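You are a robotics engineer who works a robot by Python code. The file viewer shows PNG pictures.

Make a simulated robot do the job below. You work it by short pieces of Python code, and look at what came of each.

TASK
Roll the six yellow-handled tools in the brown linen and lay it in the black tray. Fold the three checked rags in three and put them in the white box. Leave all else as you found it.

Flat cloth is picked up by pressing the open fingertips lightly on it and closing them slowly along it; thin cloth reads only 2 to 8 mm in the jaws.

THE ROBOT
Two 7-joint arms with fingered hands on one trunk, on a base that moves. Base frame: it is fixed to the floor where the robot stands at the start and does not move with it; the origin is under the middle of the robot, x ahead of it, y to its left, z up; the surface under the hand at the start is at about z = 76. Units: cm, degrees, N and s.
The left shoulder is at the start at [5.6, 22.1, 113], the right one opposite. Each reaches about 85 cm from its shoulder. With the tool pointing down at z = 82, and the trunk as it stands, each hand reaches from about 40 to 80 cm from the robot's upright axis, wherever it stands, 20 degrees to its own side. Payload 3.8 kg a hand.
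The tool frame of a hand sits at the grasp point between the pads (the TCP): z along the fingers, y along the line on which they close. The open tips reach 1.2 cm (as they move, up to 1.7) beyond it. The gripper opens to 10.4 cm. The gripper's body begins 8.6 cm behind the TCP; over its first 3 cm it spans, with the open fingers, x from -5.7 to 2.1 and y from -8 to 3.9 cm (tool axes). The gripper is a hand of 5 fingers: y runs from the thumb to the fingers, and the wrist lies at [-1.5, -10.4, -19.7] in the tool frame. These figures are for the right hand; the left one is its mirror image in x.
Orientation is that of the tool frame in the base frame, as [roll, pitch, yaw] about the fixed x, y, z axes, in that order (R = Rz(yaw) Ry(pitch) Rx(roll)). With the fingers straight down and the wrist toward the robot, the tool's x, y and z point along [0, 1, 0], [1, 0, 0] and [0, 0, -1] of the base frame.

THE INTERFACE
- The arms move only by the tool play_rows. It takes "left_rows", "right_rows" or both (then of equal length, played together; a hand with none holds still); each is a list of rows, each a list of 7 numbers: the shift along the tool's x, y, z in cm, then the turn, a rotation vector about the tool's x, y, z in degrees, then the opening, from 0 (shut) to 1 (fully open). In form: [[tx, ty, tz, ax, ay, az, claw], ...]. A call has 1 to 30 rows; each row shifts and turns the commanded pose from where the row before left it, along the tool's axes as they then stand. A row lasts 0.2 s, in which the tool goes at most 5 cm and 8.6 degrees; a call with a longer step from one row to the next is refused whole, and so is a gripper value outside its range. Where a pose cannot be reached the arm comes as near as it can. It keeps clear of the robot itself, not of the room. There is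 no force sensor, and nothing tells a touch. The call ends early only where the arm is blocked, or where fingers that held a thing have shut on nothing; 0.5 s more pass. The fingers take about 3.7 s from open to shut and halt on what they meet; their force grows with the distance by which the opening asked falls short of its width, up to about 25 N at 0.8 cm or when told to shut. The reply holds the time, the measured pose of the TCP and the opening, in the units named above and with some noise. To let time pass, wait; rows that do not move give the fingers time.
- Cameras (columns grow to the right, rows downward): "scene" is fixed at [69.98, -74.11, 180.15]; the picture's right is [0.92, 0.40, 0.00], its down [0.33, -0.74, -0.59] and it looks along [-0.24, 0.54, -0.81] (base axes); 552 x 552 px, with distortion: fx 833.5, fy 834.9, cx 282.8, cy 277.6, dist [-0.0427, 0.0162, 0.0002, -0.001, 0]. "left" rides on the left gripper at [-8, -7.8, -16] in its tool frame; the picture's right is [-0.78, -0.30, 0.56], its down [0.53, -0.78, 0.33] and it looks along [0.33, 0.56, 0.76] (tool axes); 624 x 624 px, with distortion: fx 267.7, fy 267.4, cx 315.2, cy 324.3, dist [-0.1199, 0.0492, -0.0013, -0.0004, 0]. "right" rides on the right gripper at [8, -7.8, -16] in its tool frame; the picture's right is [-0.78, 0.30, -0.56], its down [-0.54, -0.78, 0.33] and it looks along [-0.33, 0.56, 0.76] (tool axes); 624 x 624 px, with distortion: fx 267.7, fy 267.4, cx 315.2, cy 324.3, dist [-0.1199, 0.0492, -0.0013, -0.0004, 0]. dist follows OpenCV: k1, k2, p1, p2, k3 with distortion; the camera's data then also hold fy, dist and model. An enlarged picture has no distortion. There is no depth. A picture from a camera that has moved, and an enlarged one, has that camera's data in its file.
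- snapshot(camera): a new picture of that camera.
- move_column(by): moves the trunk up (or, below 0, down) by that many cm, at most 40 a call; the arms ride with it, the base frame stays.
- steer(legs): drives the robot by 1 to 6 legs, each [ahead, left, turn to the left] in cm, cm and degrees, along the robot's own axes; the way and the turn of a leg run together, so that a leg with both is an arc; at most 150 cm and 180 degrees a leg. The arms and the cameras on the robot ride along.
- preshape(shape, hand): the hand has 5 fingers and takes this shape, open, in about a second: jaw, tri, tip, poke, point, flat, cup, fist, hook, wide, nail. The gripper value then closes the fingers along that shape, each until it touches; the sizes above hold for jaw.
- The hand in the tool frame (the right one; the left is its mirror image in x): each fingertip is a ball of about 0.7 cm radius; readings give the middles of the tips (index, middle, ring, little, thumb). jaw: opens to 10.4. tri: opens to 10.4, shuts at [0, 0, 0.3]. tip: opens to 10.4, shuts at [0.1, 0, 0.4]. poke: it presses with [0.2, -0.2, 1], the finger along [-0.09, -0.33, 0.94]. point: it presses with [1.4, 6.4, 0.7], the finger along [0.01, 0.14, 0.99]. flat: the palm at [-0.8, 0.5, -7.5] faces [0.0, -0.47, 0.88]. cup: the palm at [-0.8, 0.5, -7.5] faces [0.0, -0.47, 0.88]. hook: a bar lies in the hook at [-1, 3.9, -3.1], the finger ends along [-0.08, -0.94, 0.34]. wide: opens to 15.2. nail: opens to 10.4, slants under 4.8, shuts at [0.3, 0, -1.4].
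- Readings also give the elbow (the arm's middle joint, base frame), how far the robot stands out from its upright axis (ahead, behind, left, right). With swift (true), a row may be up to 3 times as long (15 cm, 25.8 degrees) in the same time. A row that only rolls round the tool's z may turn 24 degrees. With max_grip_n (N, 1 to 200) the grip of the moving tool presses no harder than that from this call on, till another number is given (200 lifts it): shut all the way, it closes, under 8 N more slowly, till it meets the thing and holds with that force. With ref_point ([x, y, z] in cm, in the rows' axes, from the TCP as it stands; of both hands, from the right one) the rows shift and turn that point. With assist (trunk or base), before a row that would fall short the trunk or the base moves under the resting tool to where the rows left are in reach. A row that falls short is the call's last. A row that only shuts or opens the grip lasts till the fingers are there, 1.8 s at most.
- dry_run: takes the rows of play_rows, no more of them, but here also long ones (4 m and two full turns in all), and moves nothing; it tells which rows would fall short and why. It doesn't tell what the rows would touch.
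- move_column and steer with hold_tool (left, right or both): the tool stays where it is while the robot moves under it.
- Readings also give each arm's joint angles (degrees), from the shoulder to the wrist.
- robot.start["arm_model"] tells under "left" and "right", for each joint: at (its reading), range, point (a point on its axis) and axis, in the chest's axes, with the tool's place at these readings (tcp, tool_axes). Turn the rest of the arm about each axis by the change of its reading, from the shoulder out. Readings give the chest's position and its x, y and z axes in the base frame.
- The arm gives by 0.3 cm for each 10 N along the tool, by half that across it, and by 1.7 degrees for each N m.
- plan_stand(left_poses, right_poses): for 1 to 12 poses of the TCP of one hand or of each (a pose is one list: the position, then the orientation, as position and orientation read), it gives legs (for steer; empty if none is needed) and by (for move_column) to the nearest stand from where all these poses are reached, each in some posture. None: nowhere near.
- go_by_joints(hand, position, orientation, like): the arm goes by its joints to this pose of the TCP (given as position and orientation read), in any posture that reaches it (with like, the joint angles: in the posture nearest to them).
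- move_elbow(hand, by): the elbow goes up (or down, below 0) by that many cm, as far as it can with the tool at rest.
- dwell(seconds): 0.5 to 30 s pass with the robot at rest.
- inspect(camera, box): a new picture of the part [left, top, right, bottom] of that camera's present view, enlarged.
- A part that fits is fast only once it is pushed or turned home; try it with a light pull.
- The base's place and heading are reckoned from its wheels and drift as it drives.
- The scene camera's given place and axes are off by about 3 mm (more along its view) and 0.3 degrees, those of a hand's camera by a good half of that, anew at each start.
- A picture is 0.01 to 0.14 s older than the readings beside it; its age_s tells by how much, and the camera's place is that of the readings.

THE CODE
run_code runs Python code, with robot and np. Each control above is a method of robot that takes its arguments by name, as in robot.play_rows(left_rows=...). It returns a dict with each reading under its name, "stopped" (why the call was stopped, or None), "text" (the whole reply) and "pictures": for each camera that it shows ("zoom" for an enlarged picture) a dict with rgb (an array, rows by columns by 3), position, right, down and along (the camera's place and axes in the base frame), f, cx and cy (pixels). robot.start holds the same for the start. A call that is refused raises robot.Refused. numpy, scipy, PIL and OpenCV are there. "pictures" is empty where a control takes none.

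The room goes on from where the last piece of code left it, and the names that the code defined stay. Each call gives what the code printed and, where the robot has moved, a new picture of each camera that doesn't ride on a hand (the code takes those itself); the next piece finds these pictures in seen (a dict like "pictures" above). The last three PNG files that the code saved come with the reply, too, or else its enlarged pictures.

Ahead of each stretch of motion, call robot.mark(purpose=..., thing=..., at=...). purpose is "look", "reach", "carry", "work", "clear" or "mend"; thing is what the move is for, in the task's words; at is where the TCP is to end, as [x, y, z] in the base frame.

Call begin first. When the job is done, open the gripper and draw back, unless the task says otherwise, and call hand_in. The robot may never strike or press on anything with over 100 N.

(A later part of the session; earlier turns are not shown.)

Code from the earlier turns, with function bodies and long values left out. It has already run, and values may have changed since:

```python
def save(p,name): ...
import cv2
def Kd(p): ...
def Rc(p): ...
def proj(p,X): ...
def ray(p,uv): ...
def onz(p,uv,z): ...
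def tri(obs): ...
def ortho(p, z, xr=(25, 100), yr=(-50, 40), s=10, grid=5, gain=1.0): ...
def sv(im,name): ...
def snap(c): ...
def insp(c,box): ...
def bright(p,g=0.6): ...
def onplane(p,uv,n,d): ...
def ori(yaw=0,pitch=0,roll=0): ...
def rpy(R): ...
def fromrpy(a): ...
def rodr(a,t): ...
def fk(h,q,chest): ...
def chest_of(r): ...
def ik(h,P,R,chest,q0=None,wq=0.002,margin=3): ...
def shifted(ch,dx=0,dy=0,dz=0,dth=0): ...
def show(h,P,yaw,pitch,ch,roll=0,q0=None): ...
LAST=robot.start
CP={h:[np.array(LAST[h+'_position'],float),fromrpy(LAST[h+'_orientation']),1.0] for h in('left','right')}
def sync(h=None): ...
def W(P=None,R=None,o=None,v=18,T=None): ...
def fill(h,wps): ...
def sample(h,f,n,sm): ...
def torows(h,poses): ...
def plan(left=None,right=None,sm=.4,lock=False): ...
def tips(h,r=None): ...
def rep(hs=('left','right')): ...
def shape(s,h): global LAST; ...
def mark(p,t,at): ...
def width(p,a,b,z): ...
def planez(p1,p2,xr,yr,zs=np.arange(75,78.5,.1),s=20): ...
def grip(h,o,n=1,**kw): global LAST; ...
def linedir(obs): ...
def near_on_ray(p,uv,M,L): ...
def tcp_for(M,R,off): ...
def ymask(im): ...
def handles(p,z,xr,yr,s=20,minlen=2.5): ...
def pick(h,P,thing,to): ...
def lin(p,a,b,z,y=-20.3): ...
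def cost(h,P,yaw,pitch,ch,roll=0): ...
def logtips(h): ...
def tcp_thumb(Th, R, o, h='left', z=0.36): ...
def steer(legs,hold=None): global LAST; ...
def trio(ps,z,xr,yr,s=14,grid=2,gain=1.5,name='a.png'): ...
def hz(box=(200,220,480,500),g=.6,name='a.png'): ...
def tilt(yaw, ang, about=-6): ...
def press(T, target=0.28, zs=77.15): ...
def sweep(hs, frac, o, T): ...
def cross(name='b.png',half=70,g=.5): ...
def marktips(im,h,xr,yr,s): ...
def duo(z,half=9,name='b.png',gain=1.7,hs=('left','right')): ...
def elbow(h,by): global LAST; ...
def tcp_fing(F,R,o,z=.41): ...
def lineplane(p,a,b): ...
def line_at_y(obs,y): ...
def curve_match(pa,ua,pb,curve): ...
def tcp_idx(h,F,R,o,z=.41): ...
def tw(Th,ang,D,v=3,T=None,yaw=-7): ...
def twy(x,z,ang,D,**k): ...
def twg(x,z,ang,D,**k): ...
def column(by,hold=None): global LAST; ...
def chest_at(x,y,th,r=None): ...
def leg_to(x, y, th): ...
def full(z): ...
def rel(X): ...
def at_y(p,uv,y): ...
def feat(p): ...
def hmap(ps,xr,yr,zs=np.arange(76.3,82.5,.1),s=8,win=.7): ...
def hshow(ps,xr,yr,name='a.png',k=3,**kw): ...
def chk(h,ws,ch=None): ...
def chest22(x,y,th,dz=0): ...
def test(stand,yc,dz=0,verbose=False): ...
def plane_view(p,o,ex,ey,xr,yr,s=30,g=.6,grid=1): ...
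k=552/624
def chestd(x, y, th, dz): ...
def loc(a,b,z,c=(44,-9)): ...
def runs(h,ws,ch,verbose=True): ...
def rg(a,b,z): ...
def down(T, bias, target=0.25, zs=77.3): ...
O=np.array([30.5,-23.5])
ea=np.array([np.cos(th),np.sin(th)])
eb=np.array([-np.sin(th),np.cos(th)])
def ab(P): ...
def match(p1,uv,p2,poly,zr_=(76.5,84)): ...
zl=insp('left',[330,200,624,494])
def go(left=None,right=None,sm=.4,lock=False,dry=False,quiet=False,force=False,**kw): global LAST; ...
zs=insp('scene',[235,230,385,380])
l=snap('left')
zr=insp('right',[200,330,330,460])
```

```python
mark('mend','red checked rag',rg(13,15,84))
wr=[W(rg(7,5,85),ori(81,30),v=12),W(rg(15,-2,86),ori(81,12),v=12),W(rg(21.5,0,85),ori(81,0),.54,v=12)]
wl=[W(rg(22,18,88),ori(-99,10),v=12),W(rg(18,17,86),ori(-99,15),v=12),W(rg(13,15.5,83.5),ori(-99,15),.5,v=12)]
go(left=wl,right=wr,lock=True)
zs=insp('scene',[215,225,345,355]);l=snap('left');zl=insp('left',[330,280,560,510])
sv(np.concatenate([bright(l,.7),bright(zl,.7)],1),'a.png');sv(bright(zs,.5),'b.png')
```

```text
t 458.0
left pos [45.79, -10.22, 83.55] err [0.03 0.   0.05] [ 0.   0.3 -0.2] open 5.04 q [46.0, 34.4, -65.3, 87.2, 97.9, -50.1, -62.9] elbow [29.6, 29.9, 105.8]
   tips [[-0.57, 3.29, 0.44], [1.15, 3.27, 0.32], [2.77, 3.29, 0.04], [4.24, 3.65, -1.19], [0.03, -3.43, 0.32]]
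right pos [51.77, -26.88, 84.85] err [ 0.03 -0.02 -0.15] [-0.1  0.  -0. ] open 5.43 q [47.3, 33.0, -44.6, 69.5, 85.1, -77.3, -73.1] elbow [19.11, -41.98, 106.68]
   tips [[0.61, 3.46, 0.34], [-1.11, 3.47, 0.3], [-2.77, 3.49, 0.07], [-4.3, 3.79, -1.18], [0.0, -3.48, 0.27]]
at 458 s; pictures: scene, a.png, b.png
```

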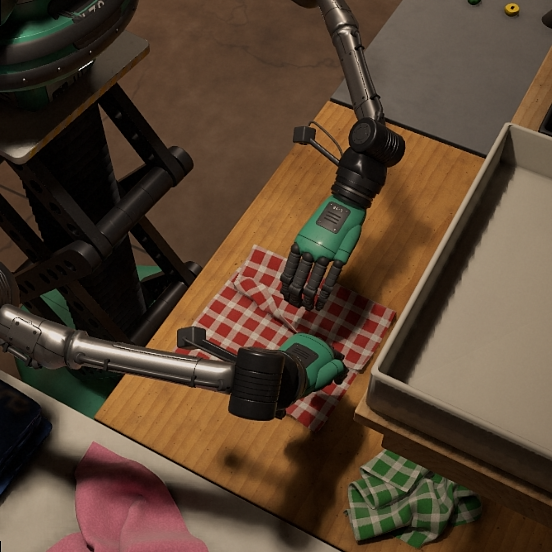

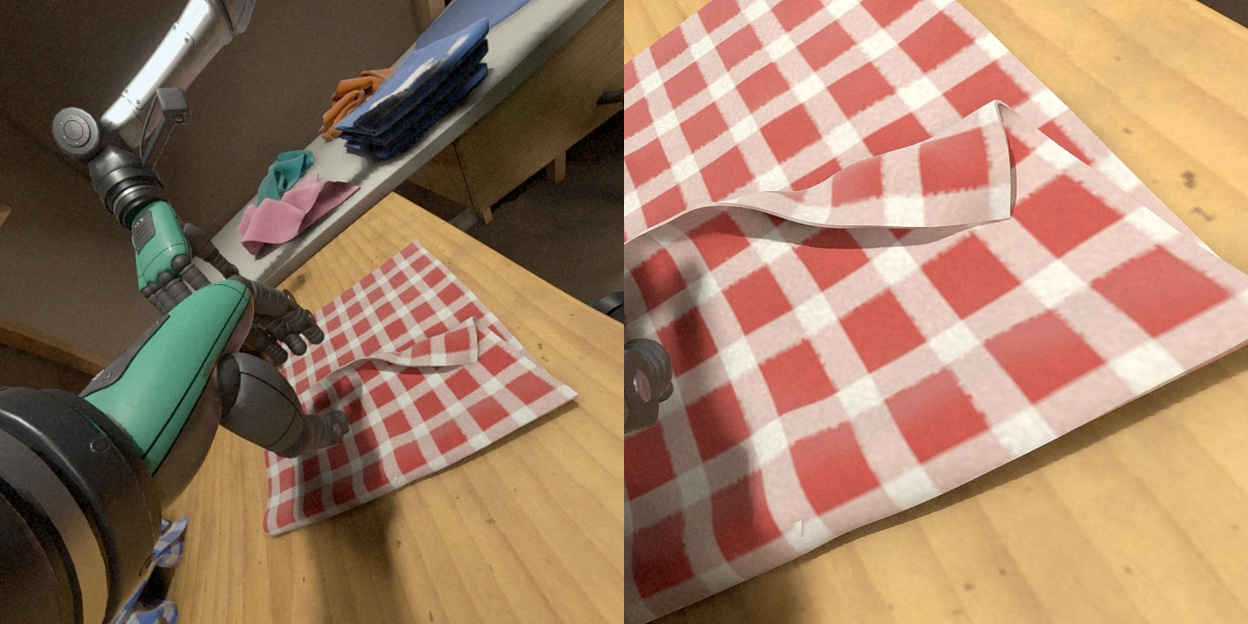

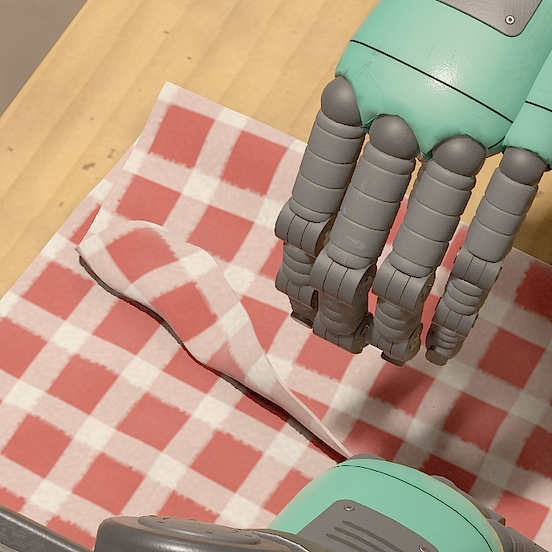

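```python
hemL=[(0,243),(50,220),(95,205),(140,212),(190,225),(280,228),(340,225),(387,218)]
for uv in [(165,228),(205,250),(225,280),(245,310),(262,348),(285,385),(320,425)]:
    P,d=match(zs,uv,zl,hemL);print(uv,ab(P),d)
print('corner',ab(tri([(zs,(160,225)),(zl,(387,218))])[0]),tri([(zs,(160,225)),(zl,(387,218))])[1])
print('ridge end',ab(tri([(zs,(77,248)),(zl,(375,101))])[0]),tri([(zs,(77,248)),(zl,(375,101))])[1])
print('flap cross',ab(tri([(zs,(207,198)),(zl,(432,287))])[0]),tri([(zs,(207,198)),(zl,(432,287))])[1])
print('fold corner',ab(tri([(zs,(165,82)),(l,(577,397))])[0]))
print('C2',ab(tri([(snap('scene'),(175.5,350.5)),(l,(415,242))])[0]))
for uv in [(130,300),(200,362),(260,398),(330,447)]: print('crease',ab(onz(zs,uv,77.3)))
```

```text
(165, 228) [ 2.9 16.5 77.2] 24.2
(205, 250) [ 4.7 16.5 77.3] 0.3
(225, 280) [ 6.  15.8 77.2] 0.4
(245, 310) [ 7.4 14.9 77.5] 0.3
(262, 348) [ 8.8 13.9 77.5] 0.3
(285, 385) [10.6 12.5 78.3] 0.2
(320, 425) [12.5 11.8 78.3] 0.3
corner [ 3.1 16.7 77.1] [0.43, 0.43]
ridge end [ 1.4 13.7 77.9] [0.36, 0.36]
flap cross [ 3.4 18.8 76.7] [0.21, 0.21]
fold corner [-0.  21.7 77.8]
C2 [ 0.7 -0.  76.9]
crease [ 3.7 13.2 77.3]
crease [ 7.2 12.3 77.3]
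crease [ 9.8 12.2 77.3]
crease [12.9 11.8 77.3]
at 458 s; pictures: none, as the robot has not moved
```

```python
R=ori(-99,10);o=.85
pth=[(12.6,13.6,80),(12.6,12.6,77.8),(10,12.0,77.75),(7,12.0,77.75),(3.7,12.4,77.75),(1.2,12.0,77.75)]
wl=[W(tcp_thumb(np.array(rg(*q_)),R,o),R,o,v=8 if i==0 else 4.5) for i,q_ in enumerate(pth)]
mark('mend','red checked rag',list(wl[-1]['P']))
go(left=wl,right=[W(rg(23,-1.5,85),v=5)],sm=.3)
print([ab(t) for t in tips('left')])
zs=insp('scene',[195,215,345,365]);zl=insp('left',[250,280,480,510])
sv(np.concatenate([cv2.resize(bright(zs,.55),(624,624)),bright(zl,.7)],1),'a.png')
```

```text
t 463.0
left pos [32.78, -16.71, 79.08] err [-0.    0.04  0.09] [ 0.2  0.2 -0.2] open 8.94 q [42.6, 29.7, -79.6, 100.6, 67.7, -39.7, -32.5] elbow [28.3, 27.81, 103.31]
   tips [[-0.58, 5.12, 0.41], [1.15, 5.08, 0.39], [2.73, 5.17, 0.01], [4.19, 4.97, -1.47], [-0.07, -5.2, 0.29]]
right pos [53.06, -28.54, 84.89] err [ 0.08  0.04 -0.11] [-0.1  0.  -0. ] open 5.43 q [49.7, 31.6, -44.2, 63.6, 85.6, -78.7, -76.8] elbow [20.09, -41.52, 107.32]
   tips [[0.61, 3.46, 0.34], [-1.11, 3.47, 0.3], [-2.77, 3.49, 0.07], [-4.3, 3.79, -1.18], [-0.05, -3.58, 0.33]]
[array([ 0.6,  2. , 79.5]), array([ 2.3,  2. , 79.6]), array([ 3.9,  2. , 79.9]), array([ 5.4,  2.4, 81.4]), array([ 1.1, 12.1, 77.9])]
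at 463 s; pictures: scene, a.png
```

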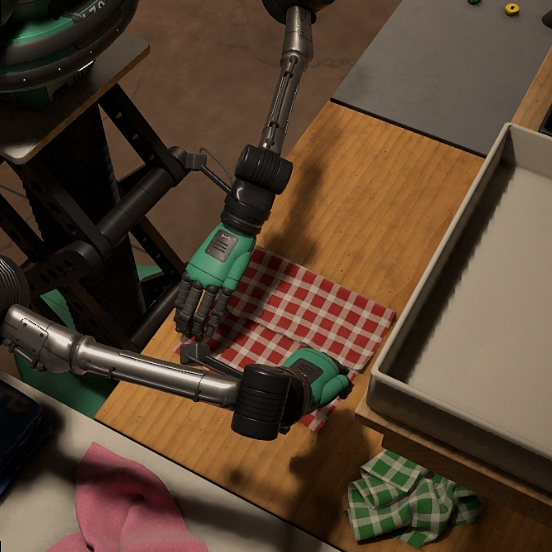

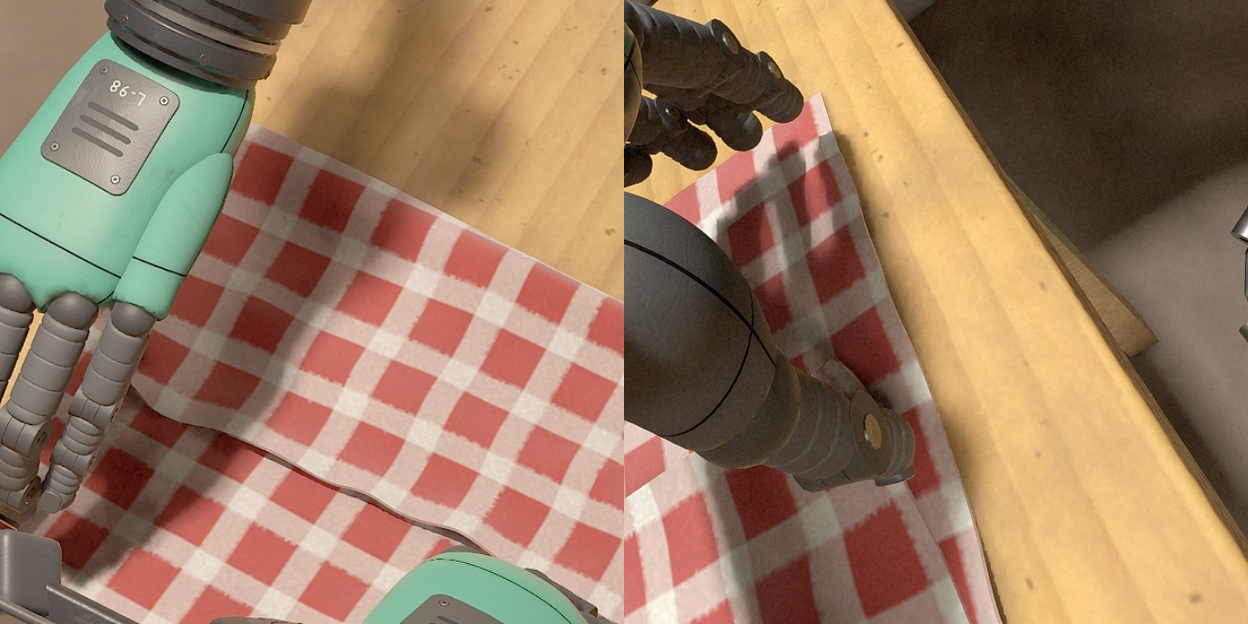

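```python
mark('reach','red checked rag',rg(3,22,83))
wl=[W(CP['left'][0]+[0,0,3.5],v=8),W(rg(3,21.5,84),ori(-99,5),.42,v=12)]
wr=[W(rg(22.5,4,85),v=10),W(rg(21.5,21,84),ori(81,-3),.42,v=12)]
go(left=wl,right=wr,lock=True)
p=snap('scene');r=snap('right');l=snap('left')
sv(np.concatenate([bright(l,.6),bright(r,.6)],1),'a.png')
sv(np.concatenate([ortho(q_,77,(26,62),(-30,4),s=13,grid=2,gain=1.3) for q_ in (p,l,r)],1),'b.png')
```

```text
t 466.1
left pos [36.87, -2.71, 84.06] err [0.04 0.02 0.06] [-0.1  0.2 -0.1] open 4.26 q [44.7, 53.4, -72.3, 114.4, 83.6, -47.0, -43.8] elbow [26.2, 37.99, 109.51]
   tips [[-0.63, 2.78, 0.35], [1.05, 2.82, 0.33], [2.81, 2.99, -0.02], [4.31, 3.19, -1.14], [0.0, -2.87, 0.33]]
right pos [55.06, -6.13, 83.91] err [ 0.04 -0.01 -0.09] [0.2 0.1 0.1] open 4.41 q [54.4, 7.5, -55.4, 58.2, 71.6, -69.1, -57.0] elbow [25.6, -30.1, 106.62]
   tips [[0.6, 2.96, 0.4], [-1.13, 2.88, 0.44], [-2.72, 3.04, 0.0], [-4.19, 3.17, -1.18], [0.0, -2.99, 0.28]]
at 466 s; pictures: scene, a.png, b.png
```

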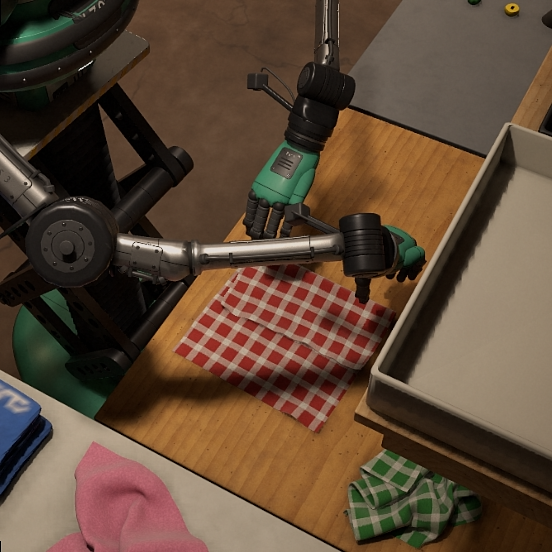

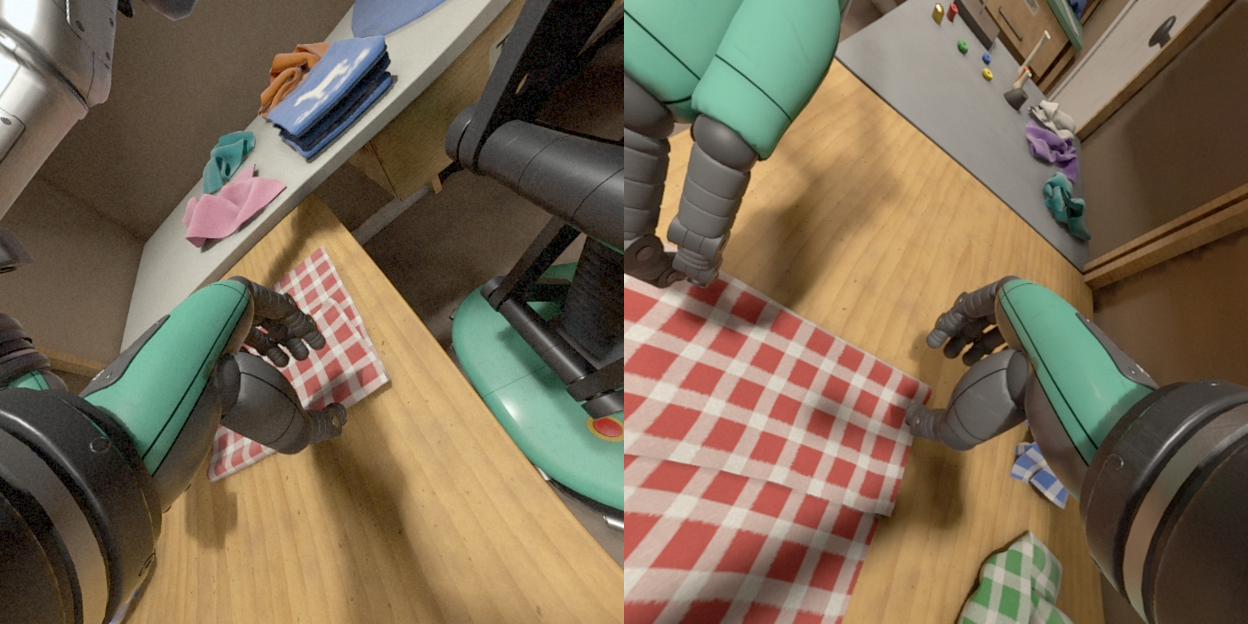

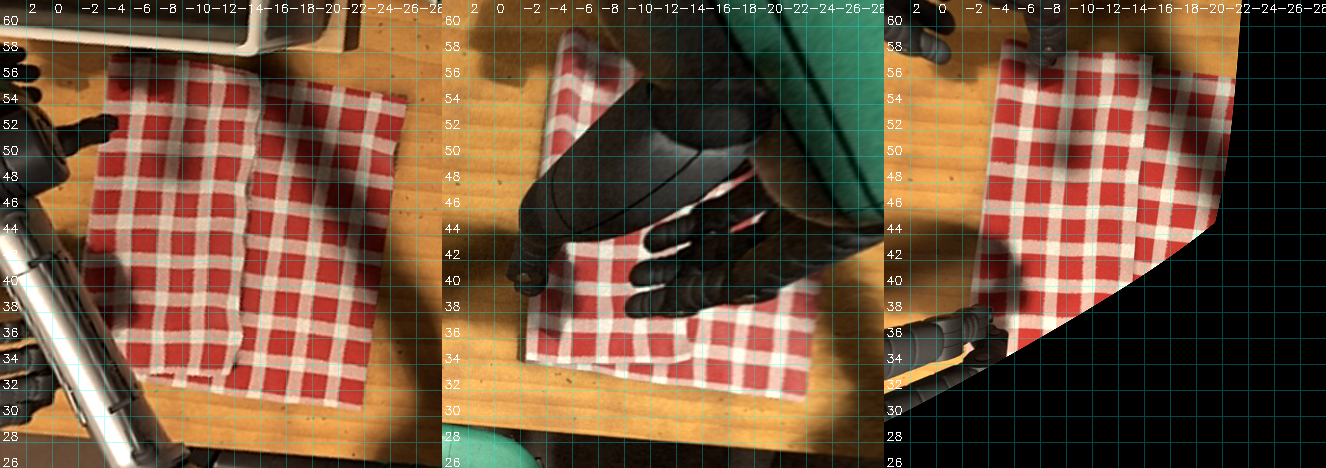

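```python
zs=insp('scene',[330,275,410,355]);zr=insp('right',[220,320,340,440]);zl=insp('left',[190,410,290,510]);zl2=insp('left',[310,320,410,420])
sv(np.concatenate([cv2.resize(bright(zs,.5),(624,624)),bright(zr,.6)],1),'a.png');sv(np.concatenate([bright(zl,.6),bright(zl2,.6)],1),'b.png')
```

```text
at 466 s; pictures: a.png, b.png
```

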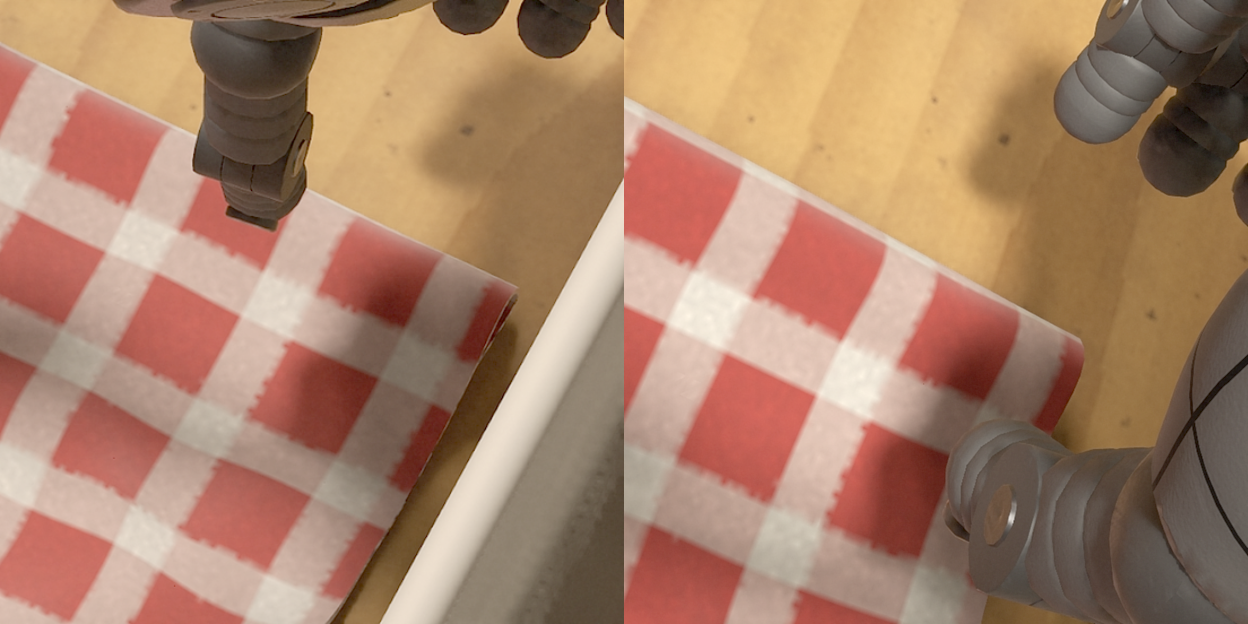

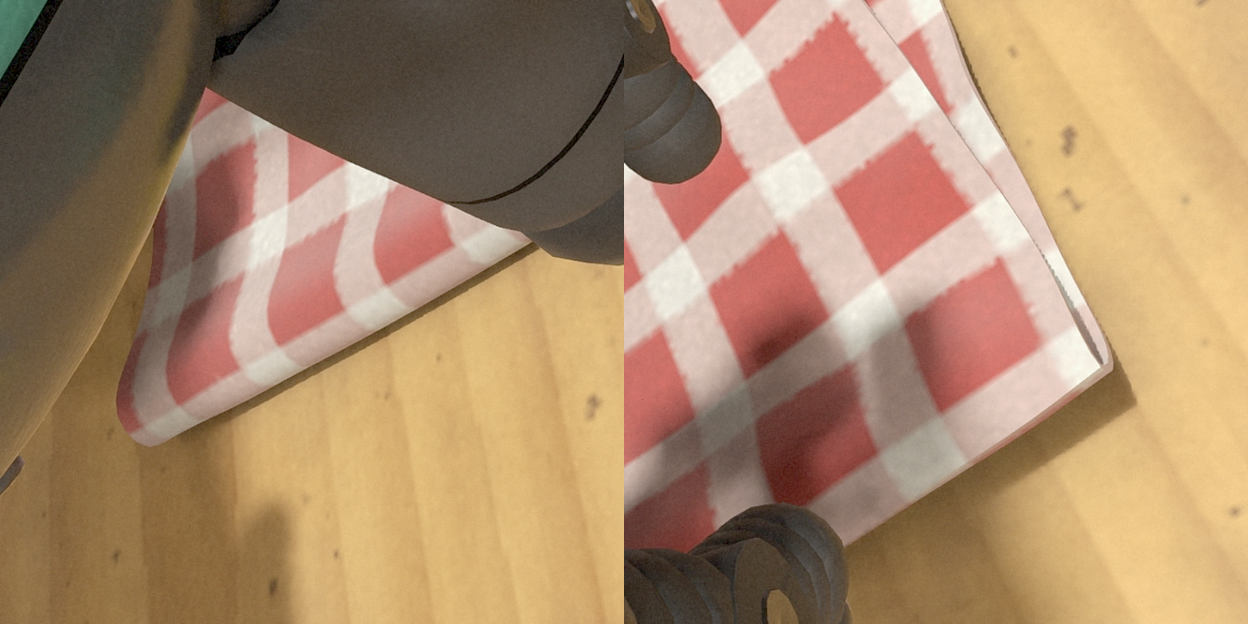

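```python
def T2(*obs): 
    P,res=tri(list(obs));return ab(P),res
print('knot',T2((zs,(466*k,131*k)),(zr,(380,139))))
print('far corner',T2((zs,(515*k,290*k)),(zr,(458,342))))
print('edge',T2((zs,(357*k,216*k)),(zr,(312,268))),T2((zs,(440*k,253*k)),(zr,(395,310))))
print('cross1',T2((zs,(277*k,303*k)),(zr,(228,380))),'cross2',T2((zs,(210*k,428*k)),(zr,(163,540))))
for z_ in (76.6,77,77.4,77.8): print(z_,'near corner',ab(onz(zl2,(487,368),z_)),'edge',ab(onz(zl2,(230,540),z_)),'shadow',ab(onz(zl2,(512,403),z_)),'| R far',ab(onz(zr,(458,342),z_)),ab(onz(zr,(175,197),z_)))
```

```text
knot (array([21.7, 25. , 78. ]), [0.06, 0.06])
far corner (array([24.4, 21.9, 78.7]), [0.02, 0.02])
edge (array([21.1, 21.7, 78.9]), [0.03, 0.03]) (array([22.9, 21.7, 78.9]), [0.03, 0.03])
cross1 (array([20.7, 19.4, 78.4]), [0.04, 0.04]) cross2 (array([21. , 16.8, 77.8]), [0.16, 0.16])
76.6 near corner [ 0.4 21.3 76.6] edge [ 5.2 21.8 76.6] shadow [ 0.3 21.9 76.6] | R far [25.5 22.7 76.6] [18.9 22.4 76.6]
77 near corner [ 0.3 21.5 77. ] edge [ 5.1 21.9 77. ] shadow [ 0.2 22.1 77. ] | R far [25.3 22.5 77. ] [18.9 22.2 77. ]
77.4 near corner [ 0.2 21.6 77.4] edge [ 4.9 22.1 77.4] shadow [ 0.1 22.2 77.4] | R far [25.  22.4 77.4] [18.8 22.1 77.4]
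77.8 near corner [ 0.2 21.8 77.8] edge [ 4.7 22.3 77.8] shadow [ 0.1 22.4 77.8] | R far [24.8 22.3 77.8] [18.7 21.9 77.8]
at 466 s; pictures: none, as the robot has not moved
```

```python
R=ori(-99,25);o=.42
def thm(a,b,z,R,o): return tcp_thumb(np.array(rg(a,b,z)),R,o)
mark('reach','red checked rag',list(thm(1.3,21,77.2,R,o)))
go(left=[W(thm(1.3,23.8,79.2,R,o),R,o,v=8),W(thm(1.3,23.6,77.05,R,o),v=3.5)],sm=.3)
e=LAST['left_position'][2]-CP['left'][0][2]-.05;print('press',e,ab(tips('left')[4]))
zt=77.05+max(e,0)-.03 if e>.08 else 76.9
go(left=[W(thm(1.3,23.0,zt,R,o),v=3),W(thm(1.3,21.0,zt,R,o),v=3)],sm=.2)
zl=insp('left',[250,310,420,480]);r=snap('right');sv(np.concatenate([bright(zl,.6),bright(r,.6)],1),'a.png')
```

```text
t 468.1
left pos [35.19, -2.75, 78.68] err [0.1  0.08 0.08] [ 0.1  0.2 -0.1] open 4.35 q [26.7, 52.4, -64.3, 101.4, 117.5, -38.4, -89.2] elbow [21.61, 38.49, 106.02]
   tips [[-0.66, 2.81, 0.44], [1.12, 2.88, 0.47], [2.81, 2.99, -0.02], [4.31, 3.19, -1.14], [-0.04, -3.01, 0.31]]
press 0.034898129806632025 [ 1.3 23.8 77.1]
t 469.8
left pos [34.8, -5.33, 78.68] err [0.12 0.06 0.23] [ 0.2  0.2 -0.1] open 4.26 q [28.5, 49.2, -66.5, 101.3, 113.2, -36.4, -84.4] elbow [22.41, 37.2, 105.1]
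   tips [[-0.66, 2.81, 0.44], [1.12, 2.88, 0.47], [2.81, 2.99, -0.02], [4.31, 3.19, -1.14], [-0.04, -3.01, 0.31]]
at 470 s; pictures: scene, a.png
```

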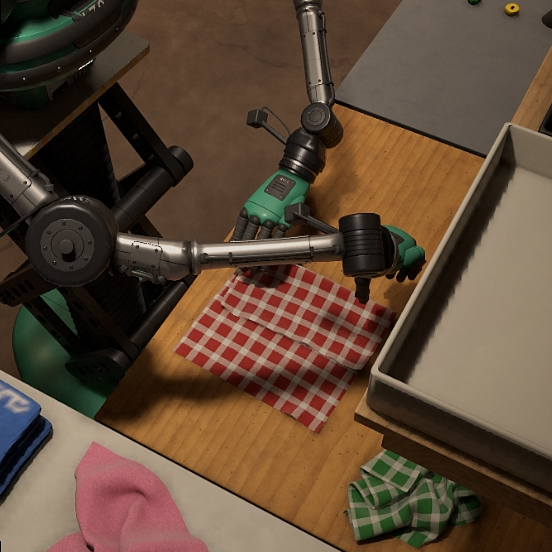

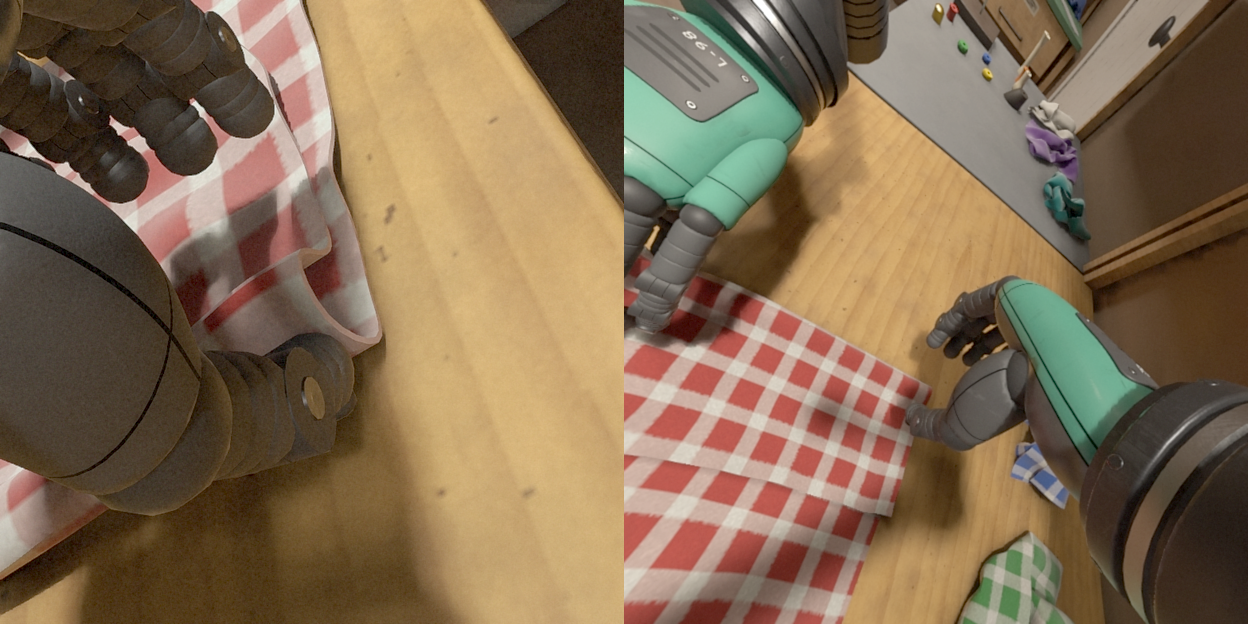

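```python
zl=insp('left',[285,340,375,430]);zs=insp('scene',[215,235,295,315])
sv(np.concatenate([bright(zl,.5),cv2.resize(bright(zs,.5),(624,624))],1),'a.png');print([ab(t) for t in tips('left')])
zl0=insp('left',[250,310,420,480])
for nm,uv in (('tip',(378,335)),('crest',(304,257)),('inner',(328,245)),('bump',(333,170))):
    print(nm,[ab(onz(zl0,uv,z_)) for z_ in (76.7,77.7,78.7,79.7)])
```

```text
[array([ 0.7, 15.9, 79.5]), array([ 2.5, 15.8, 79.5]), array([ 4.2, 15.9, 79.9]), array([ 5.7, 16.2, 81. ]), array([ 1.4, 21.2, 77.1])]
tip [array([ 0.2, 20.9, 76.7]), array([-0.3, 21.7, 77.7]), array([-0.8, 22.6, 78.7]), array([-1.3, 23.4, 79.7])]
crest [array([ 1.6, 18. , 76.7]), array([ 1. , 19.1, 77.7]), array([ 0.4, 20.1, 78.7]), array([-0.2, 21.2, 79.7])]
inner [array([ 1. , 18. , 76.7]), array([ 0.4, 19.1, 77.7]), array([-0.2, 20.2, 78.7]), array([-0.7, 21.3, 79.7])]
bump [array([ 0.5, 15.9, 76.7]), array([-0. , 17.2, 77.7]), array([-0.6, 18.4, 78.7]), array([-1.1, 19.6, 79.7])]
at 470 s; pictures: a.png
```

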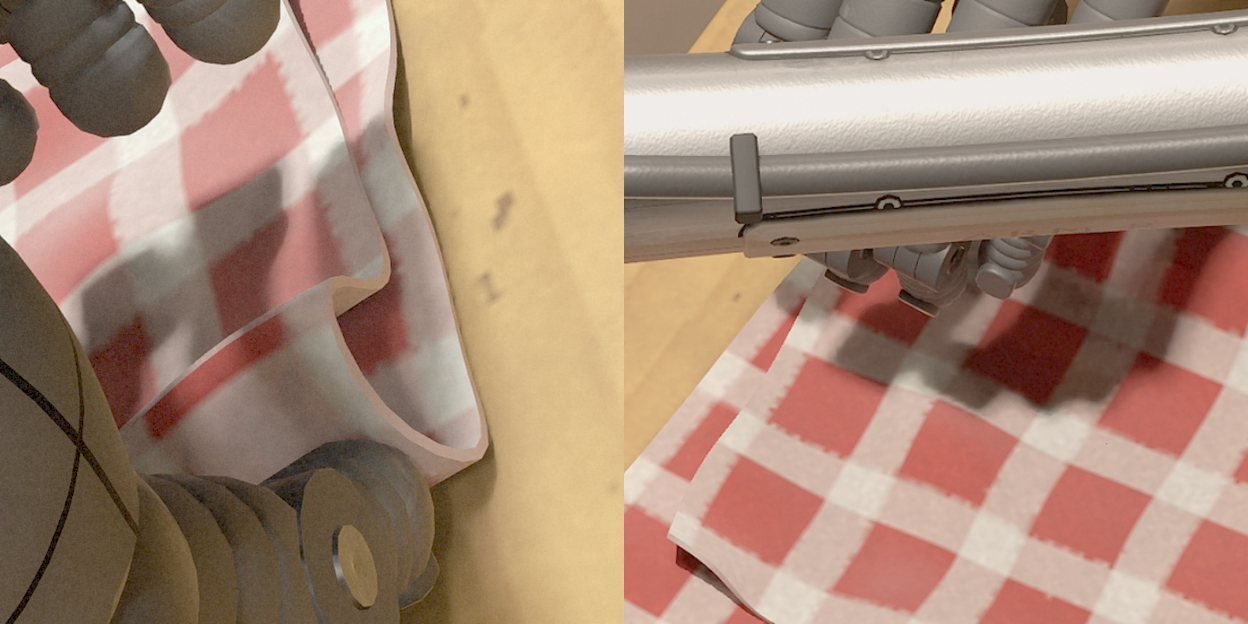

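```python
ch=chest_of(LAST)
runs('right',[(rg(20,5,86),45,0),(rg(10,0,86),-10,0),(rg(5,5,85),-50,0),(rg(3.2,11.6,84),-81,0),(rg(3.2,11.6,77.4),-81,0),(rg(3.2,14,92),-81,10),((47,-22,98),-35,15),((52,-30,105),10,25)],ch)
runs('left',[(rg(12,30,86),-105,5),(rg(21.2,11.6,84),-117,0),(rg(21.2,11.6,77.4),-117,0),(rg(21.2,14,92),-117,10),((54,-10,98),-70,15),((54,-12,105),-25,25)],ch)
wl=[W(thm(1.3,24.5,77.4,ori(-99,25),.42),v=5),W(rg(4,26,83),ori(-100,15),v=10),W(rg(15,28,86),ori(-108,5),.55,v=12),W(rg(21.2,13,84),ori(-117,0),v=12)]
wr=[W(rg(21.3,17,85),ori(75,0),v=10),W(rg(19,5,86),ori(45,0),v=12),W(rg(9,1,86),ori(-20,0),.55,v=12),W(rg(3.2,10,84),ori(-81,0),v=12)]
go(left=wl,right=wr,lock=True,dry=True);
```

```text
r [ 51. -22.  86.] 45 0 0.0 [ 34.  35. -40.  95.  59. -63. -22.] [ 14. -42. 104.]
r [ 40. -25.  86.] -10 0 0.0 [ -1.  29. -22. 127.   5. -79.  36.] [  1. -38.  98.]
r [ 36. -19.  85.] -50 0 0.0 [  -2.   10.  -37.  124.  -33. -103.   69.] [  1. -28.  95.]
r [ 35. -13.  84.] -81 0 0.0 [  -4.  -16.  -37.  105.  -57. -112.   89.] [  3. -15.  96.]
r [ 35. -13.  77.] -81 0 0.0 [  -5.  -15.  -34.   96.  -54. -104.   96.] [  2. -16.  96.]
r [ 36. -10.  92.] -81 10 2.7 [  -6.  -20.  -45.  109.  -75. -112.   82.] [  2. -13.  97.]
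r [ 47 -22  98] -35 15 0.0 [ 10.  -1. -28. 124. -38. -94.  39.] [  9. -24.  95.]
r [ 52 -30 105] 10 25 0.0 [ 16.  15.   2. 124.  29. -74.  -6.] [ 10. -34.  97.]
l [47.  4. 86.] -105 5 0.0 [ 51.  53. -66.  94. 104. -62. -71.] [ 28.  38. 111.]
l [ 53. -15.  84.] -117 0 0.0 [ 66.   6. -74.  44.  99. -70. -81.] [ 35.  15. 111.]
l [ 53. -15.  77.] -117 0 0.0 [ 64.  -8. -72.  17. 101. -68. -98.] [ 33.   8. 111.]
l [ 54. -13.  92.] -117 10 0.0 [ 67.  16. -66.  56. 106. -76. -79.] [ 36.  20. 112.]
l [ 54 -10  98] -70 15 0.0 [ 51.  36. -52. 100.  70. -53. -15.] [ 31.  31. 108.]
l [ 54 -12 105] -25 25 0.0 [ 40.  21. -47. 119.   5. -77.  42.] [ 29.  24. 103.]
28 rows; every row is in reach
at 470 s; pictures: scene
```

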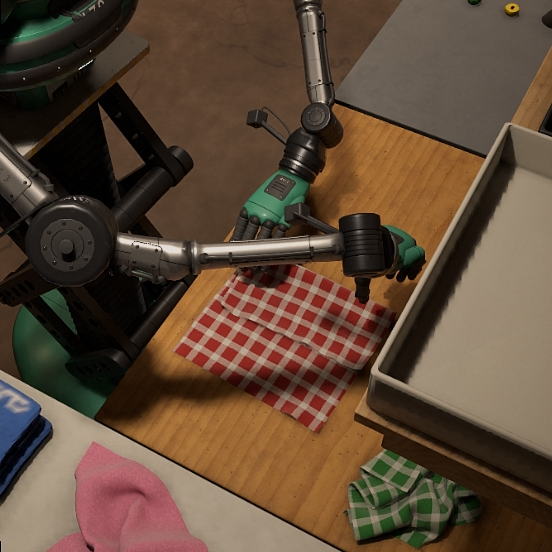

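```python
mark('reach','red checked rag',rg(3.2,10,84))
go(left=wl,right=wr,lock=True)
p=snap('scene');r=snap('right');l=snap('left')
sv(np.concatenate([bright(l,.6),bright(r,.6)],1),'a.png')
def abview(q_,z_=77,ar=(-3,28),br=(-4,27),s=14,g=.6):
    return plane_view(q_,[*O,z_],[*(-eb),0],[*ea,0],(-br[1],-br[0]),ar,s=s,g=g,grid=2)
sv(np.concatenate([abview(q_) for q_ in (p,l,r)],1),'b.png')
```

```text
t 476.7
left pos [53.55, -14.0, 84.04] err [ 0.08 -0.02  0.04] [-0.1  0.  -0.1] open 5.7 q [65.4, 8.2, -72.5, 46.8, 98.3, -70.8, -80.8] elbow [35.5, 15.91, 110.8]
   tips [[-0.6, 3.64, 0.46], [1.08, 3.61, 0.29], [2.82, 3.59, -0.02], [4.28, 3.93, -1.17], [0.0, -3.62, 0.25]]
right pos [35.31, -14.11, 83.87] err [ 0.09  0.01 -0.13] [ 0.  -0.1 -0. ] open 5.67 q [69.8, 18.6, -103.1, 107.3, 52.9, -114.1, 165.2] elbow [26.92, -35.62, 111.71]
   tips [[0.55, 3.68, 0.37], [-1.12, 3.59, 0.42], [-2.78, 3.57, 0.02], [-4.19, 3.82, -1.18], [0.07, -3.72, 0.34]]
at 477 s; pictures: scene, a.png, b.png
```

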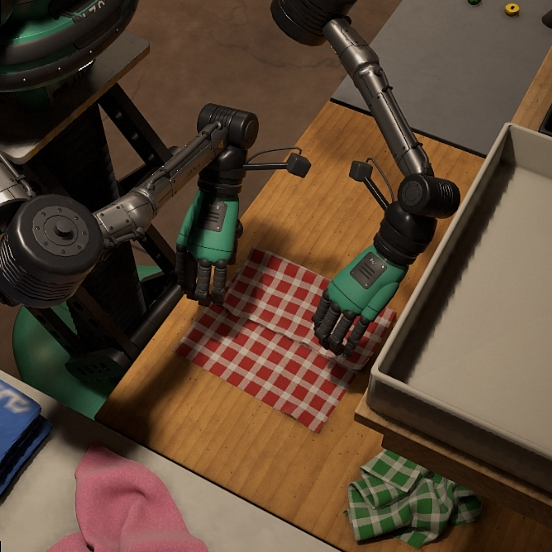

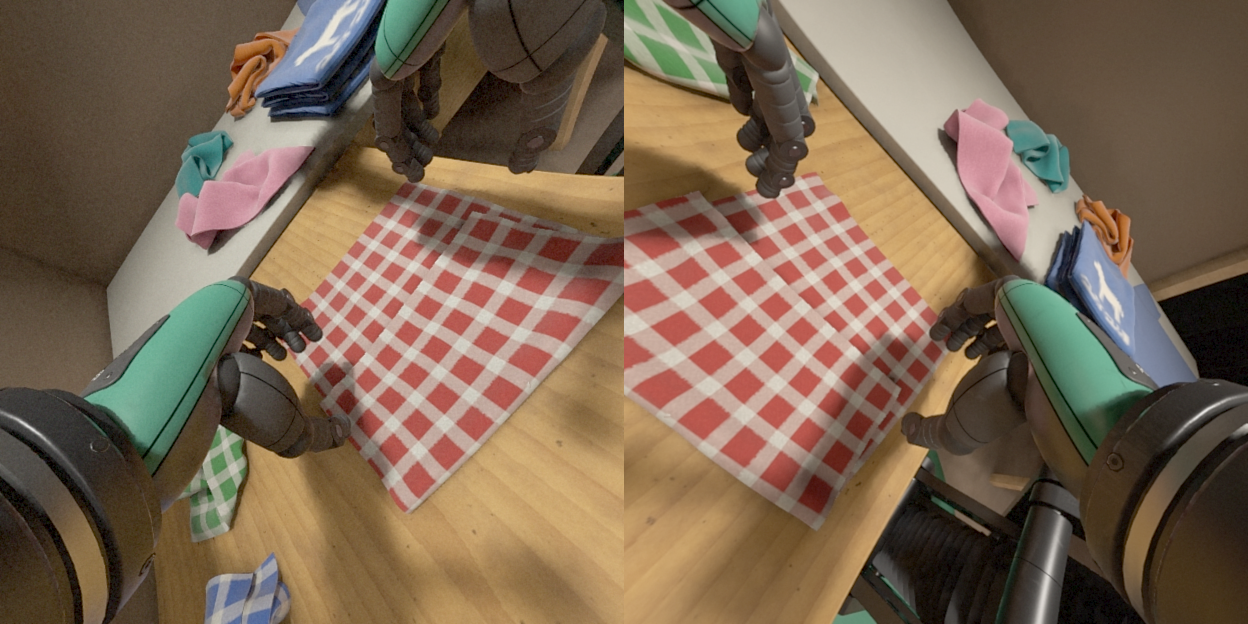

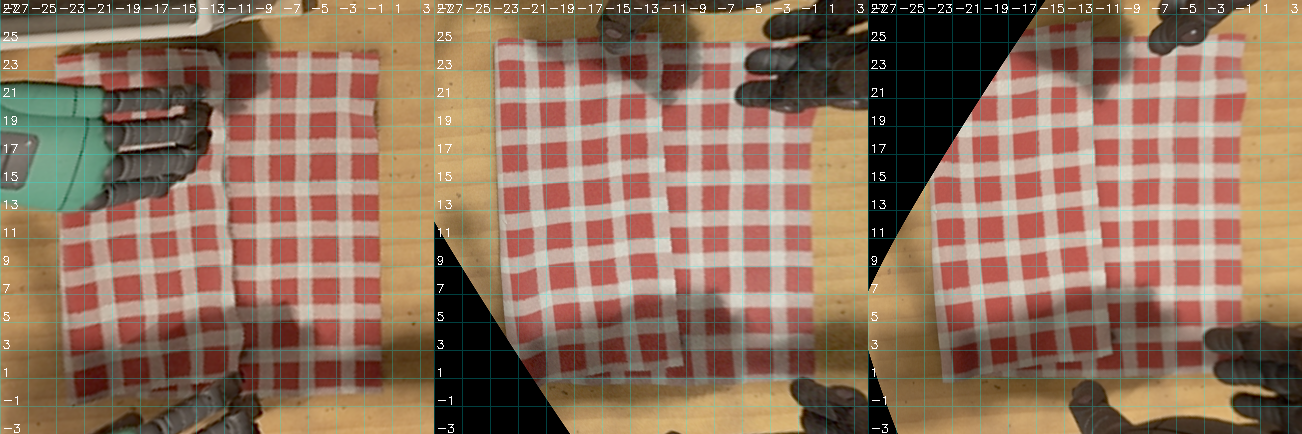

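```python
mark('reach','red checked rag',rg(4.5,11.5,77.4))
down({'right':(rg(4.5,11.6,0),ori(-88,-1.2),.55),'left':(rg(22.2,11.6,0),ori(-110,-1.2),.55)},{'right':-.13,'left':.05},zs=77.4)
a_,b_=hz((200,250,480,530))
print([ab(t) for t in tips('left')],[ab(t) for t in tips('right')])
```

```text
{'right': np.float64(0.18), 'left': np.float64(0.07)}
{'right': np.float64(0.18), 'left': np.float64(0.21)}
right pos [36.81, -12.77, 77.58] err [ 0.05 -0.02  0.05] [-0.5 -0.1  0.2] open 5.64 q [63.0, 12.6, -103.5, 91.5, 49.9, -108.1, 166.1] elbow [26.23, -32.39, 108.61]
   tips [[0.55, 3.68, 0.37], [-1.16, 3.59, 0.39], [-2.78, 3.57, 0.02], [-4.19, 3.82, -1.18], [0.07, -3.72, 0.34]]
left pos [54.24, -15.61, 77.43] err [-0.   -0.09  0.26] [-0.2 -0.  -0.3] open 5.67 q [63.9, -4.7, -76.0, 22.2, 102.5, -63.2, -89.4] elbow [33.58, 9.51, 110.3]
   tips [[-0.6, 3.53, 0.34], [1.14, 3.47, 0.41], [2.82, 3.59, -0.02], [4.28, 3.93, -1.17], [0.0, -3.62, 0.25]]
[array([20.9,  8.2, 77. ]), array([22.7,  7.9, 77. ]), array([24.3,  7.4, 77.4]), array([25.6,  6.8, 78.5]), array([22.9, 15.1, 77.2])] [array([ 5.8,  8.1, 77.2]), array([ 4.1,  7.8, 77.1]), array([ 2.5,  7.5, 77.5]), array([ 1.2,  7. , 78.7]), array([ 3.9, 15.3, 77.3])]
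at 479 s; pictures: scene, a.png
```

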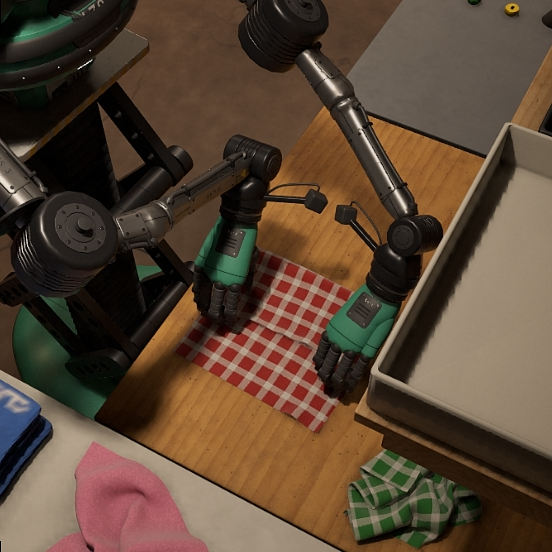

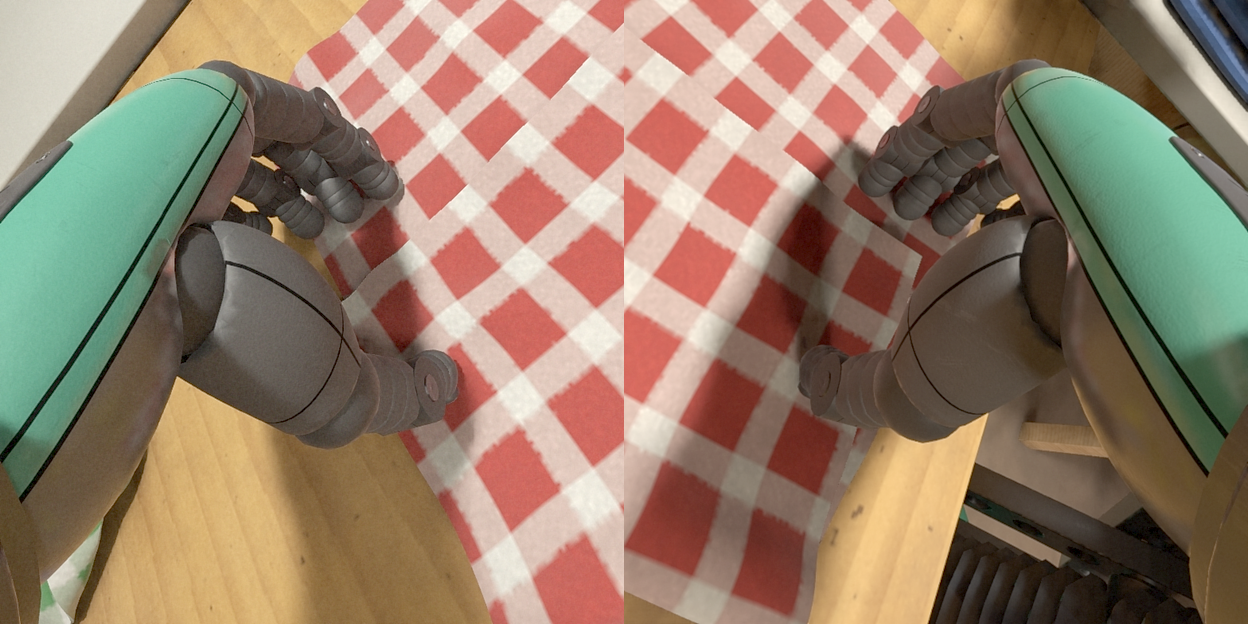

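```python
mark('work','red checked rag',rg(4.5,14.3,77.5))
d=np.array([*eb,0])*2.7
go(left=[W(CP['left'][0]+d,o=.05,T=2.4)],right=[W(CP['right'][0]+d,o=.05,T=2.4)],sm=0)
grip(['left','right'],0,1)
a_,b_=hz((180,250,460,530))
```

```text
t 482.1
left pos [54.76, -12.94, 77.39] err [ 0.1  -0.09  0.22] [-0.1 -0.1 -0.2] open 0.87 q [62.8, 2.9, -75.8, 32.3, 101.3, -63.4, -86.4] elbow [34.29, 13.31, 109.39]
   tips [[-0.55, 1.37, 0.38], [1.08, 1.11, 0.36], [2.78, 0.81, -0.01], [4.31, 0.99, -1.22], [-0.17, -0.1, -0.11]]
right pos [37.19, -10.12, 77.61] err [ 0.01 -0.04  0.08] [-0.2 -0.1  0.2] open 0.54 q [63.3, 7.8, -103.4, 87.6, 51.3, -108.3, 166.6] elbow [26.8, -30.0, 108.4]
   tips [[0.54, 1.15, 0.38], [-1.11, 1.02, 0.33], [-2.87, 0.61, -0.02], [-4.23, 0.89, -1.14], [0.07, 0.37, -0.18]]
left pos [54.76, -12.91, 77.43] err [ 0.1  -0.06  0.26] [-0.1  0.  -0.2] open 0.6 q [62.8, 3.0, -75.8, 32.4, 101.3, -63.4, -86.3] elbow [34.41, 13.3, 109.39]
   tips [[-0.55, 1.37, 0.38], [1.12, 1.02, 0.33], [2.89, 0.64, 0.05], [4.28, 0.79, -1.16], [-0.27, -0.07, -0.02]]
right pos [37.16, -10.11, 77.61] err [-0.02 -0.03  0.08] [-0.2 -0.1  0.2] open 0.42 q [63.2, 7.8, -103.5, 87.7, 51.3, -108.3, 166.6] elbow [26.8, -30.0, 108.4]
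   tips [[0.12, 1.26, 0.42], [-1.07, 0.84, 0.27], [-2.8, 0.45, 0.01], [-4.24, 0.63, -1.2], [0.01, 0.33, -0.3]]
at 483 s; pictures: scene, a.png
```

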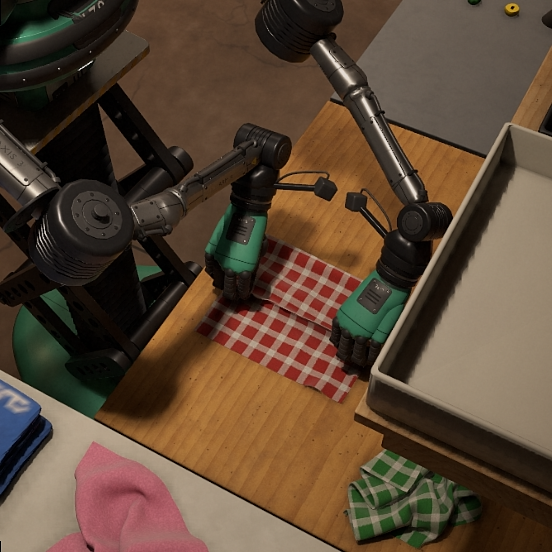

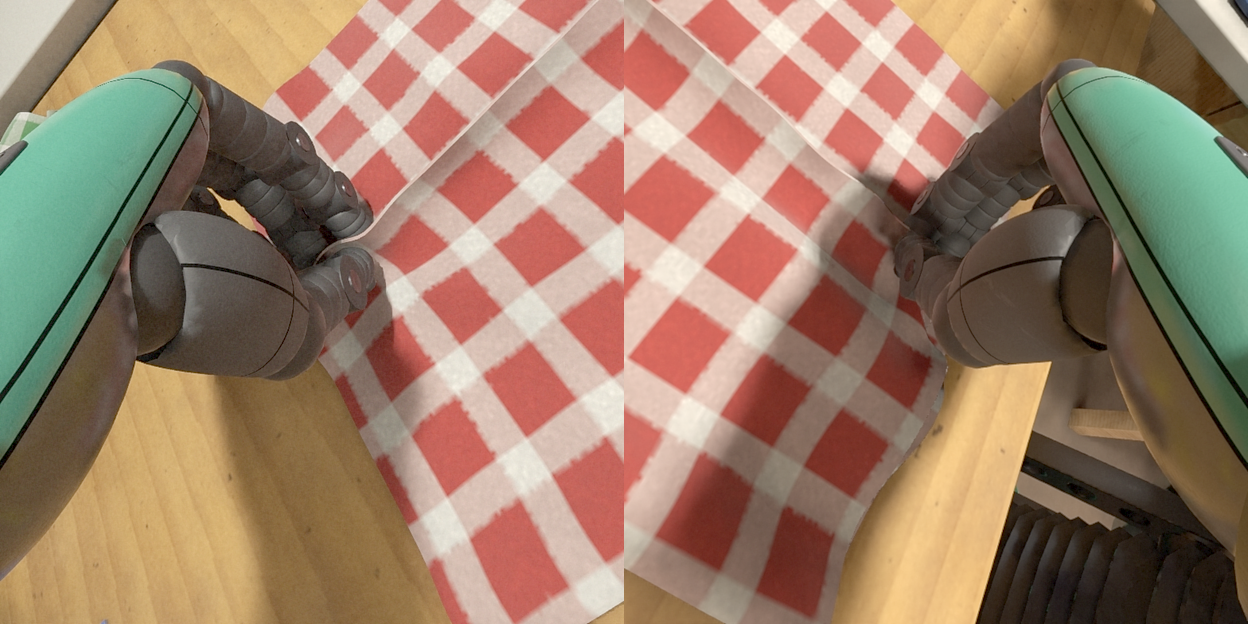

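```python
mark('carry','red checked rag',list(CP['right'][0]+[0,0,5]))
go(left=[W(CP['left'][0]+[0,0,5.3],v=5)],right=[W(CP['right'][0]+[0,0,5],ori(-86,-4),v=5)],lock=True,sm=.3)
a_,b_=hz((130,250,460,580))
zs=insp('scene',[180,230,390,440]);sv(bright(zs,.55),'b.png')
```

```text
t 485.2
left pos [54.75, -12.88, 82.51] err [ 0.09 -0.03  0.04] [-0.  -0.1 -0.3] open 0.36 q [66.3, 10.4, -77.8, 47.5, 101.2, -64.6, -76.4] elbow [35.59, 17.01, 111.01]
   tips [[-0.37, 1.3, 0.43], [1.11, 0.72, 0.3], [2.83, 0.46, 0.05], [4.12, 0.61, -1.23], [-0.06, 0.1, -0.01]]
right pos [37.2, -10.09, 82.51] err [ 0.02 -0.01 -0.02] [ 0.  -0.1 -0. ] open 0.36 q [66.5, 12.3, -99.1, 97.2, 53.7, -111.8, 165.8] elbow [27.22, -32.3, 110.11]
   tips [[0.12, 1.26, 0.42], [-1.07, 0.84, 0.27], [-2.82, 0.44, -0.01], [-4.24, 0.63, -1.2], [0.01, 0.33, -0.3]]
at 485 s; pictures: scene, a.png, b.png
```

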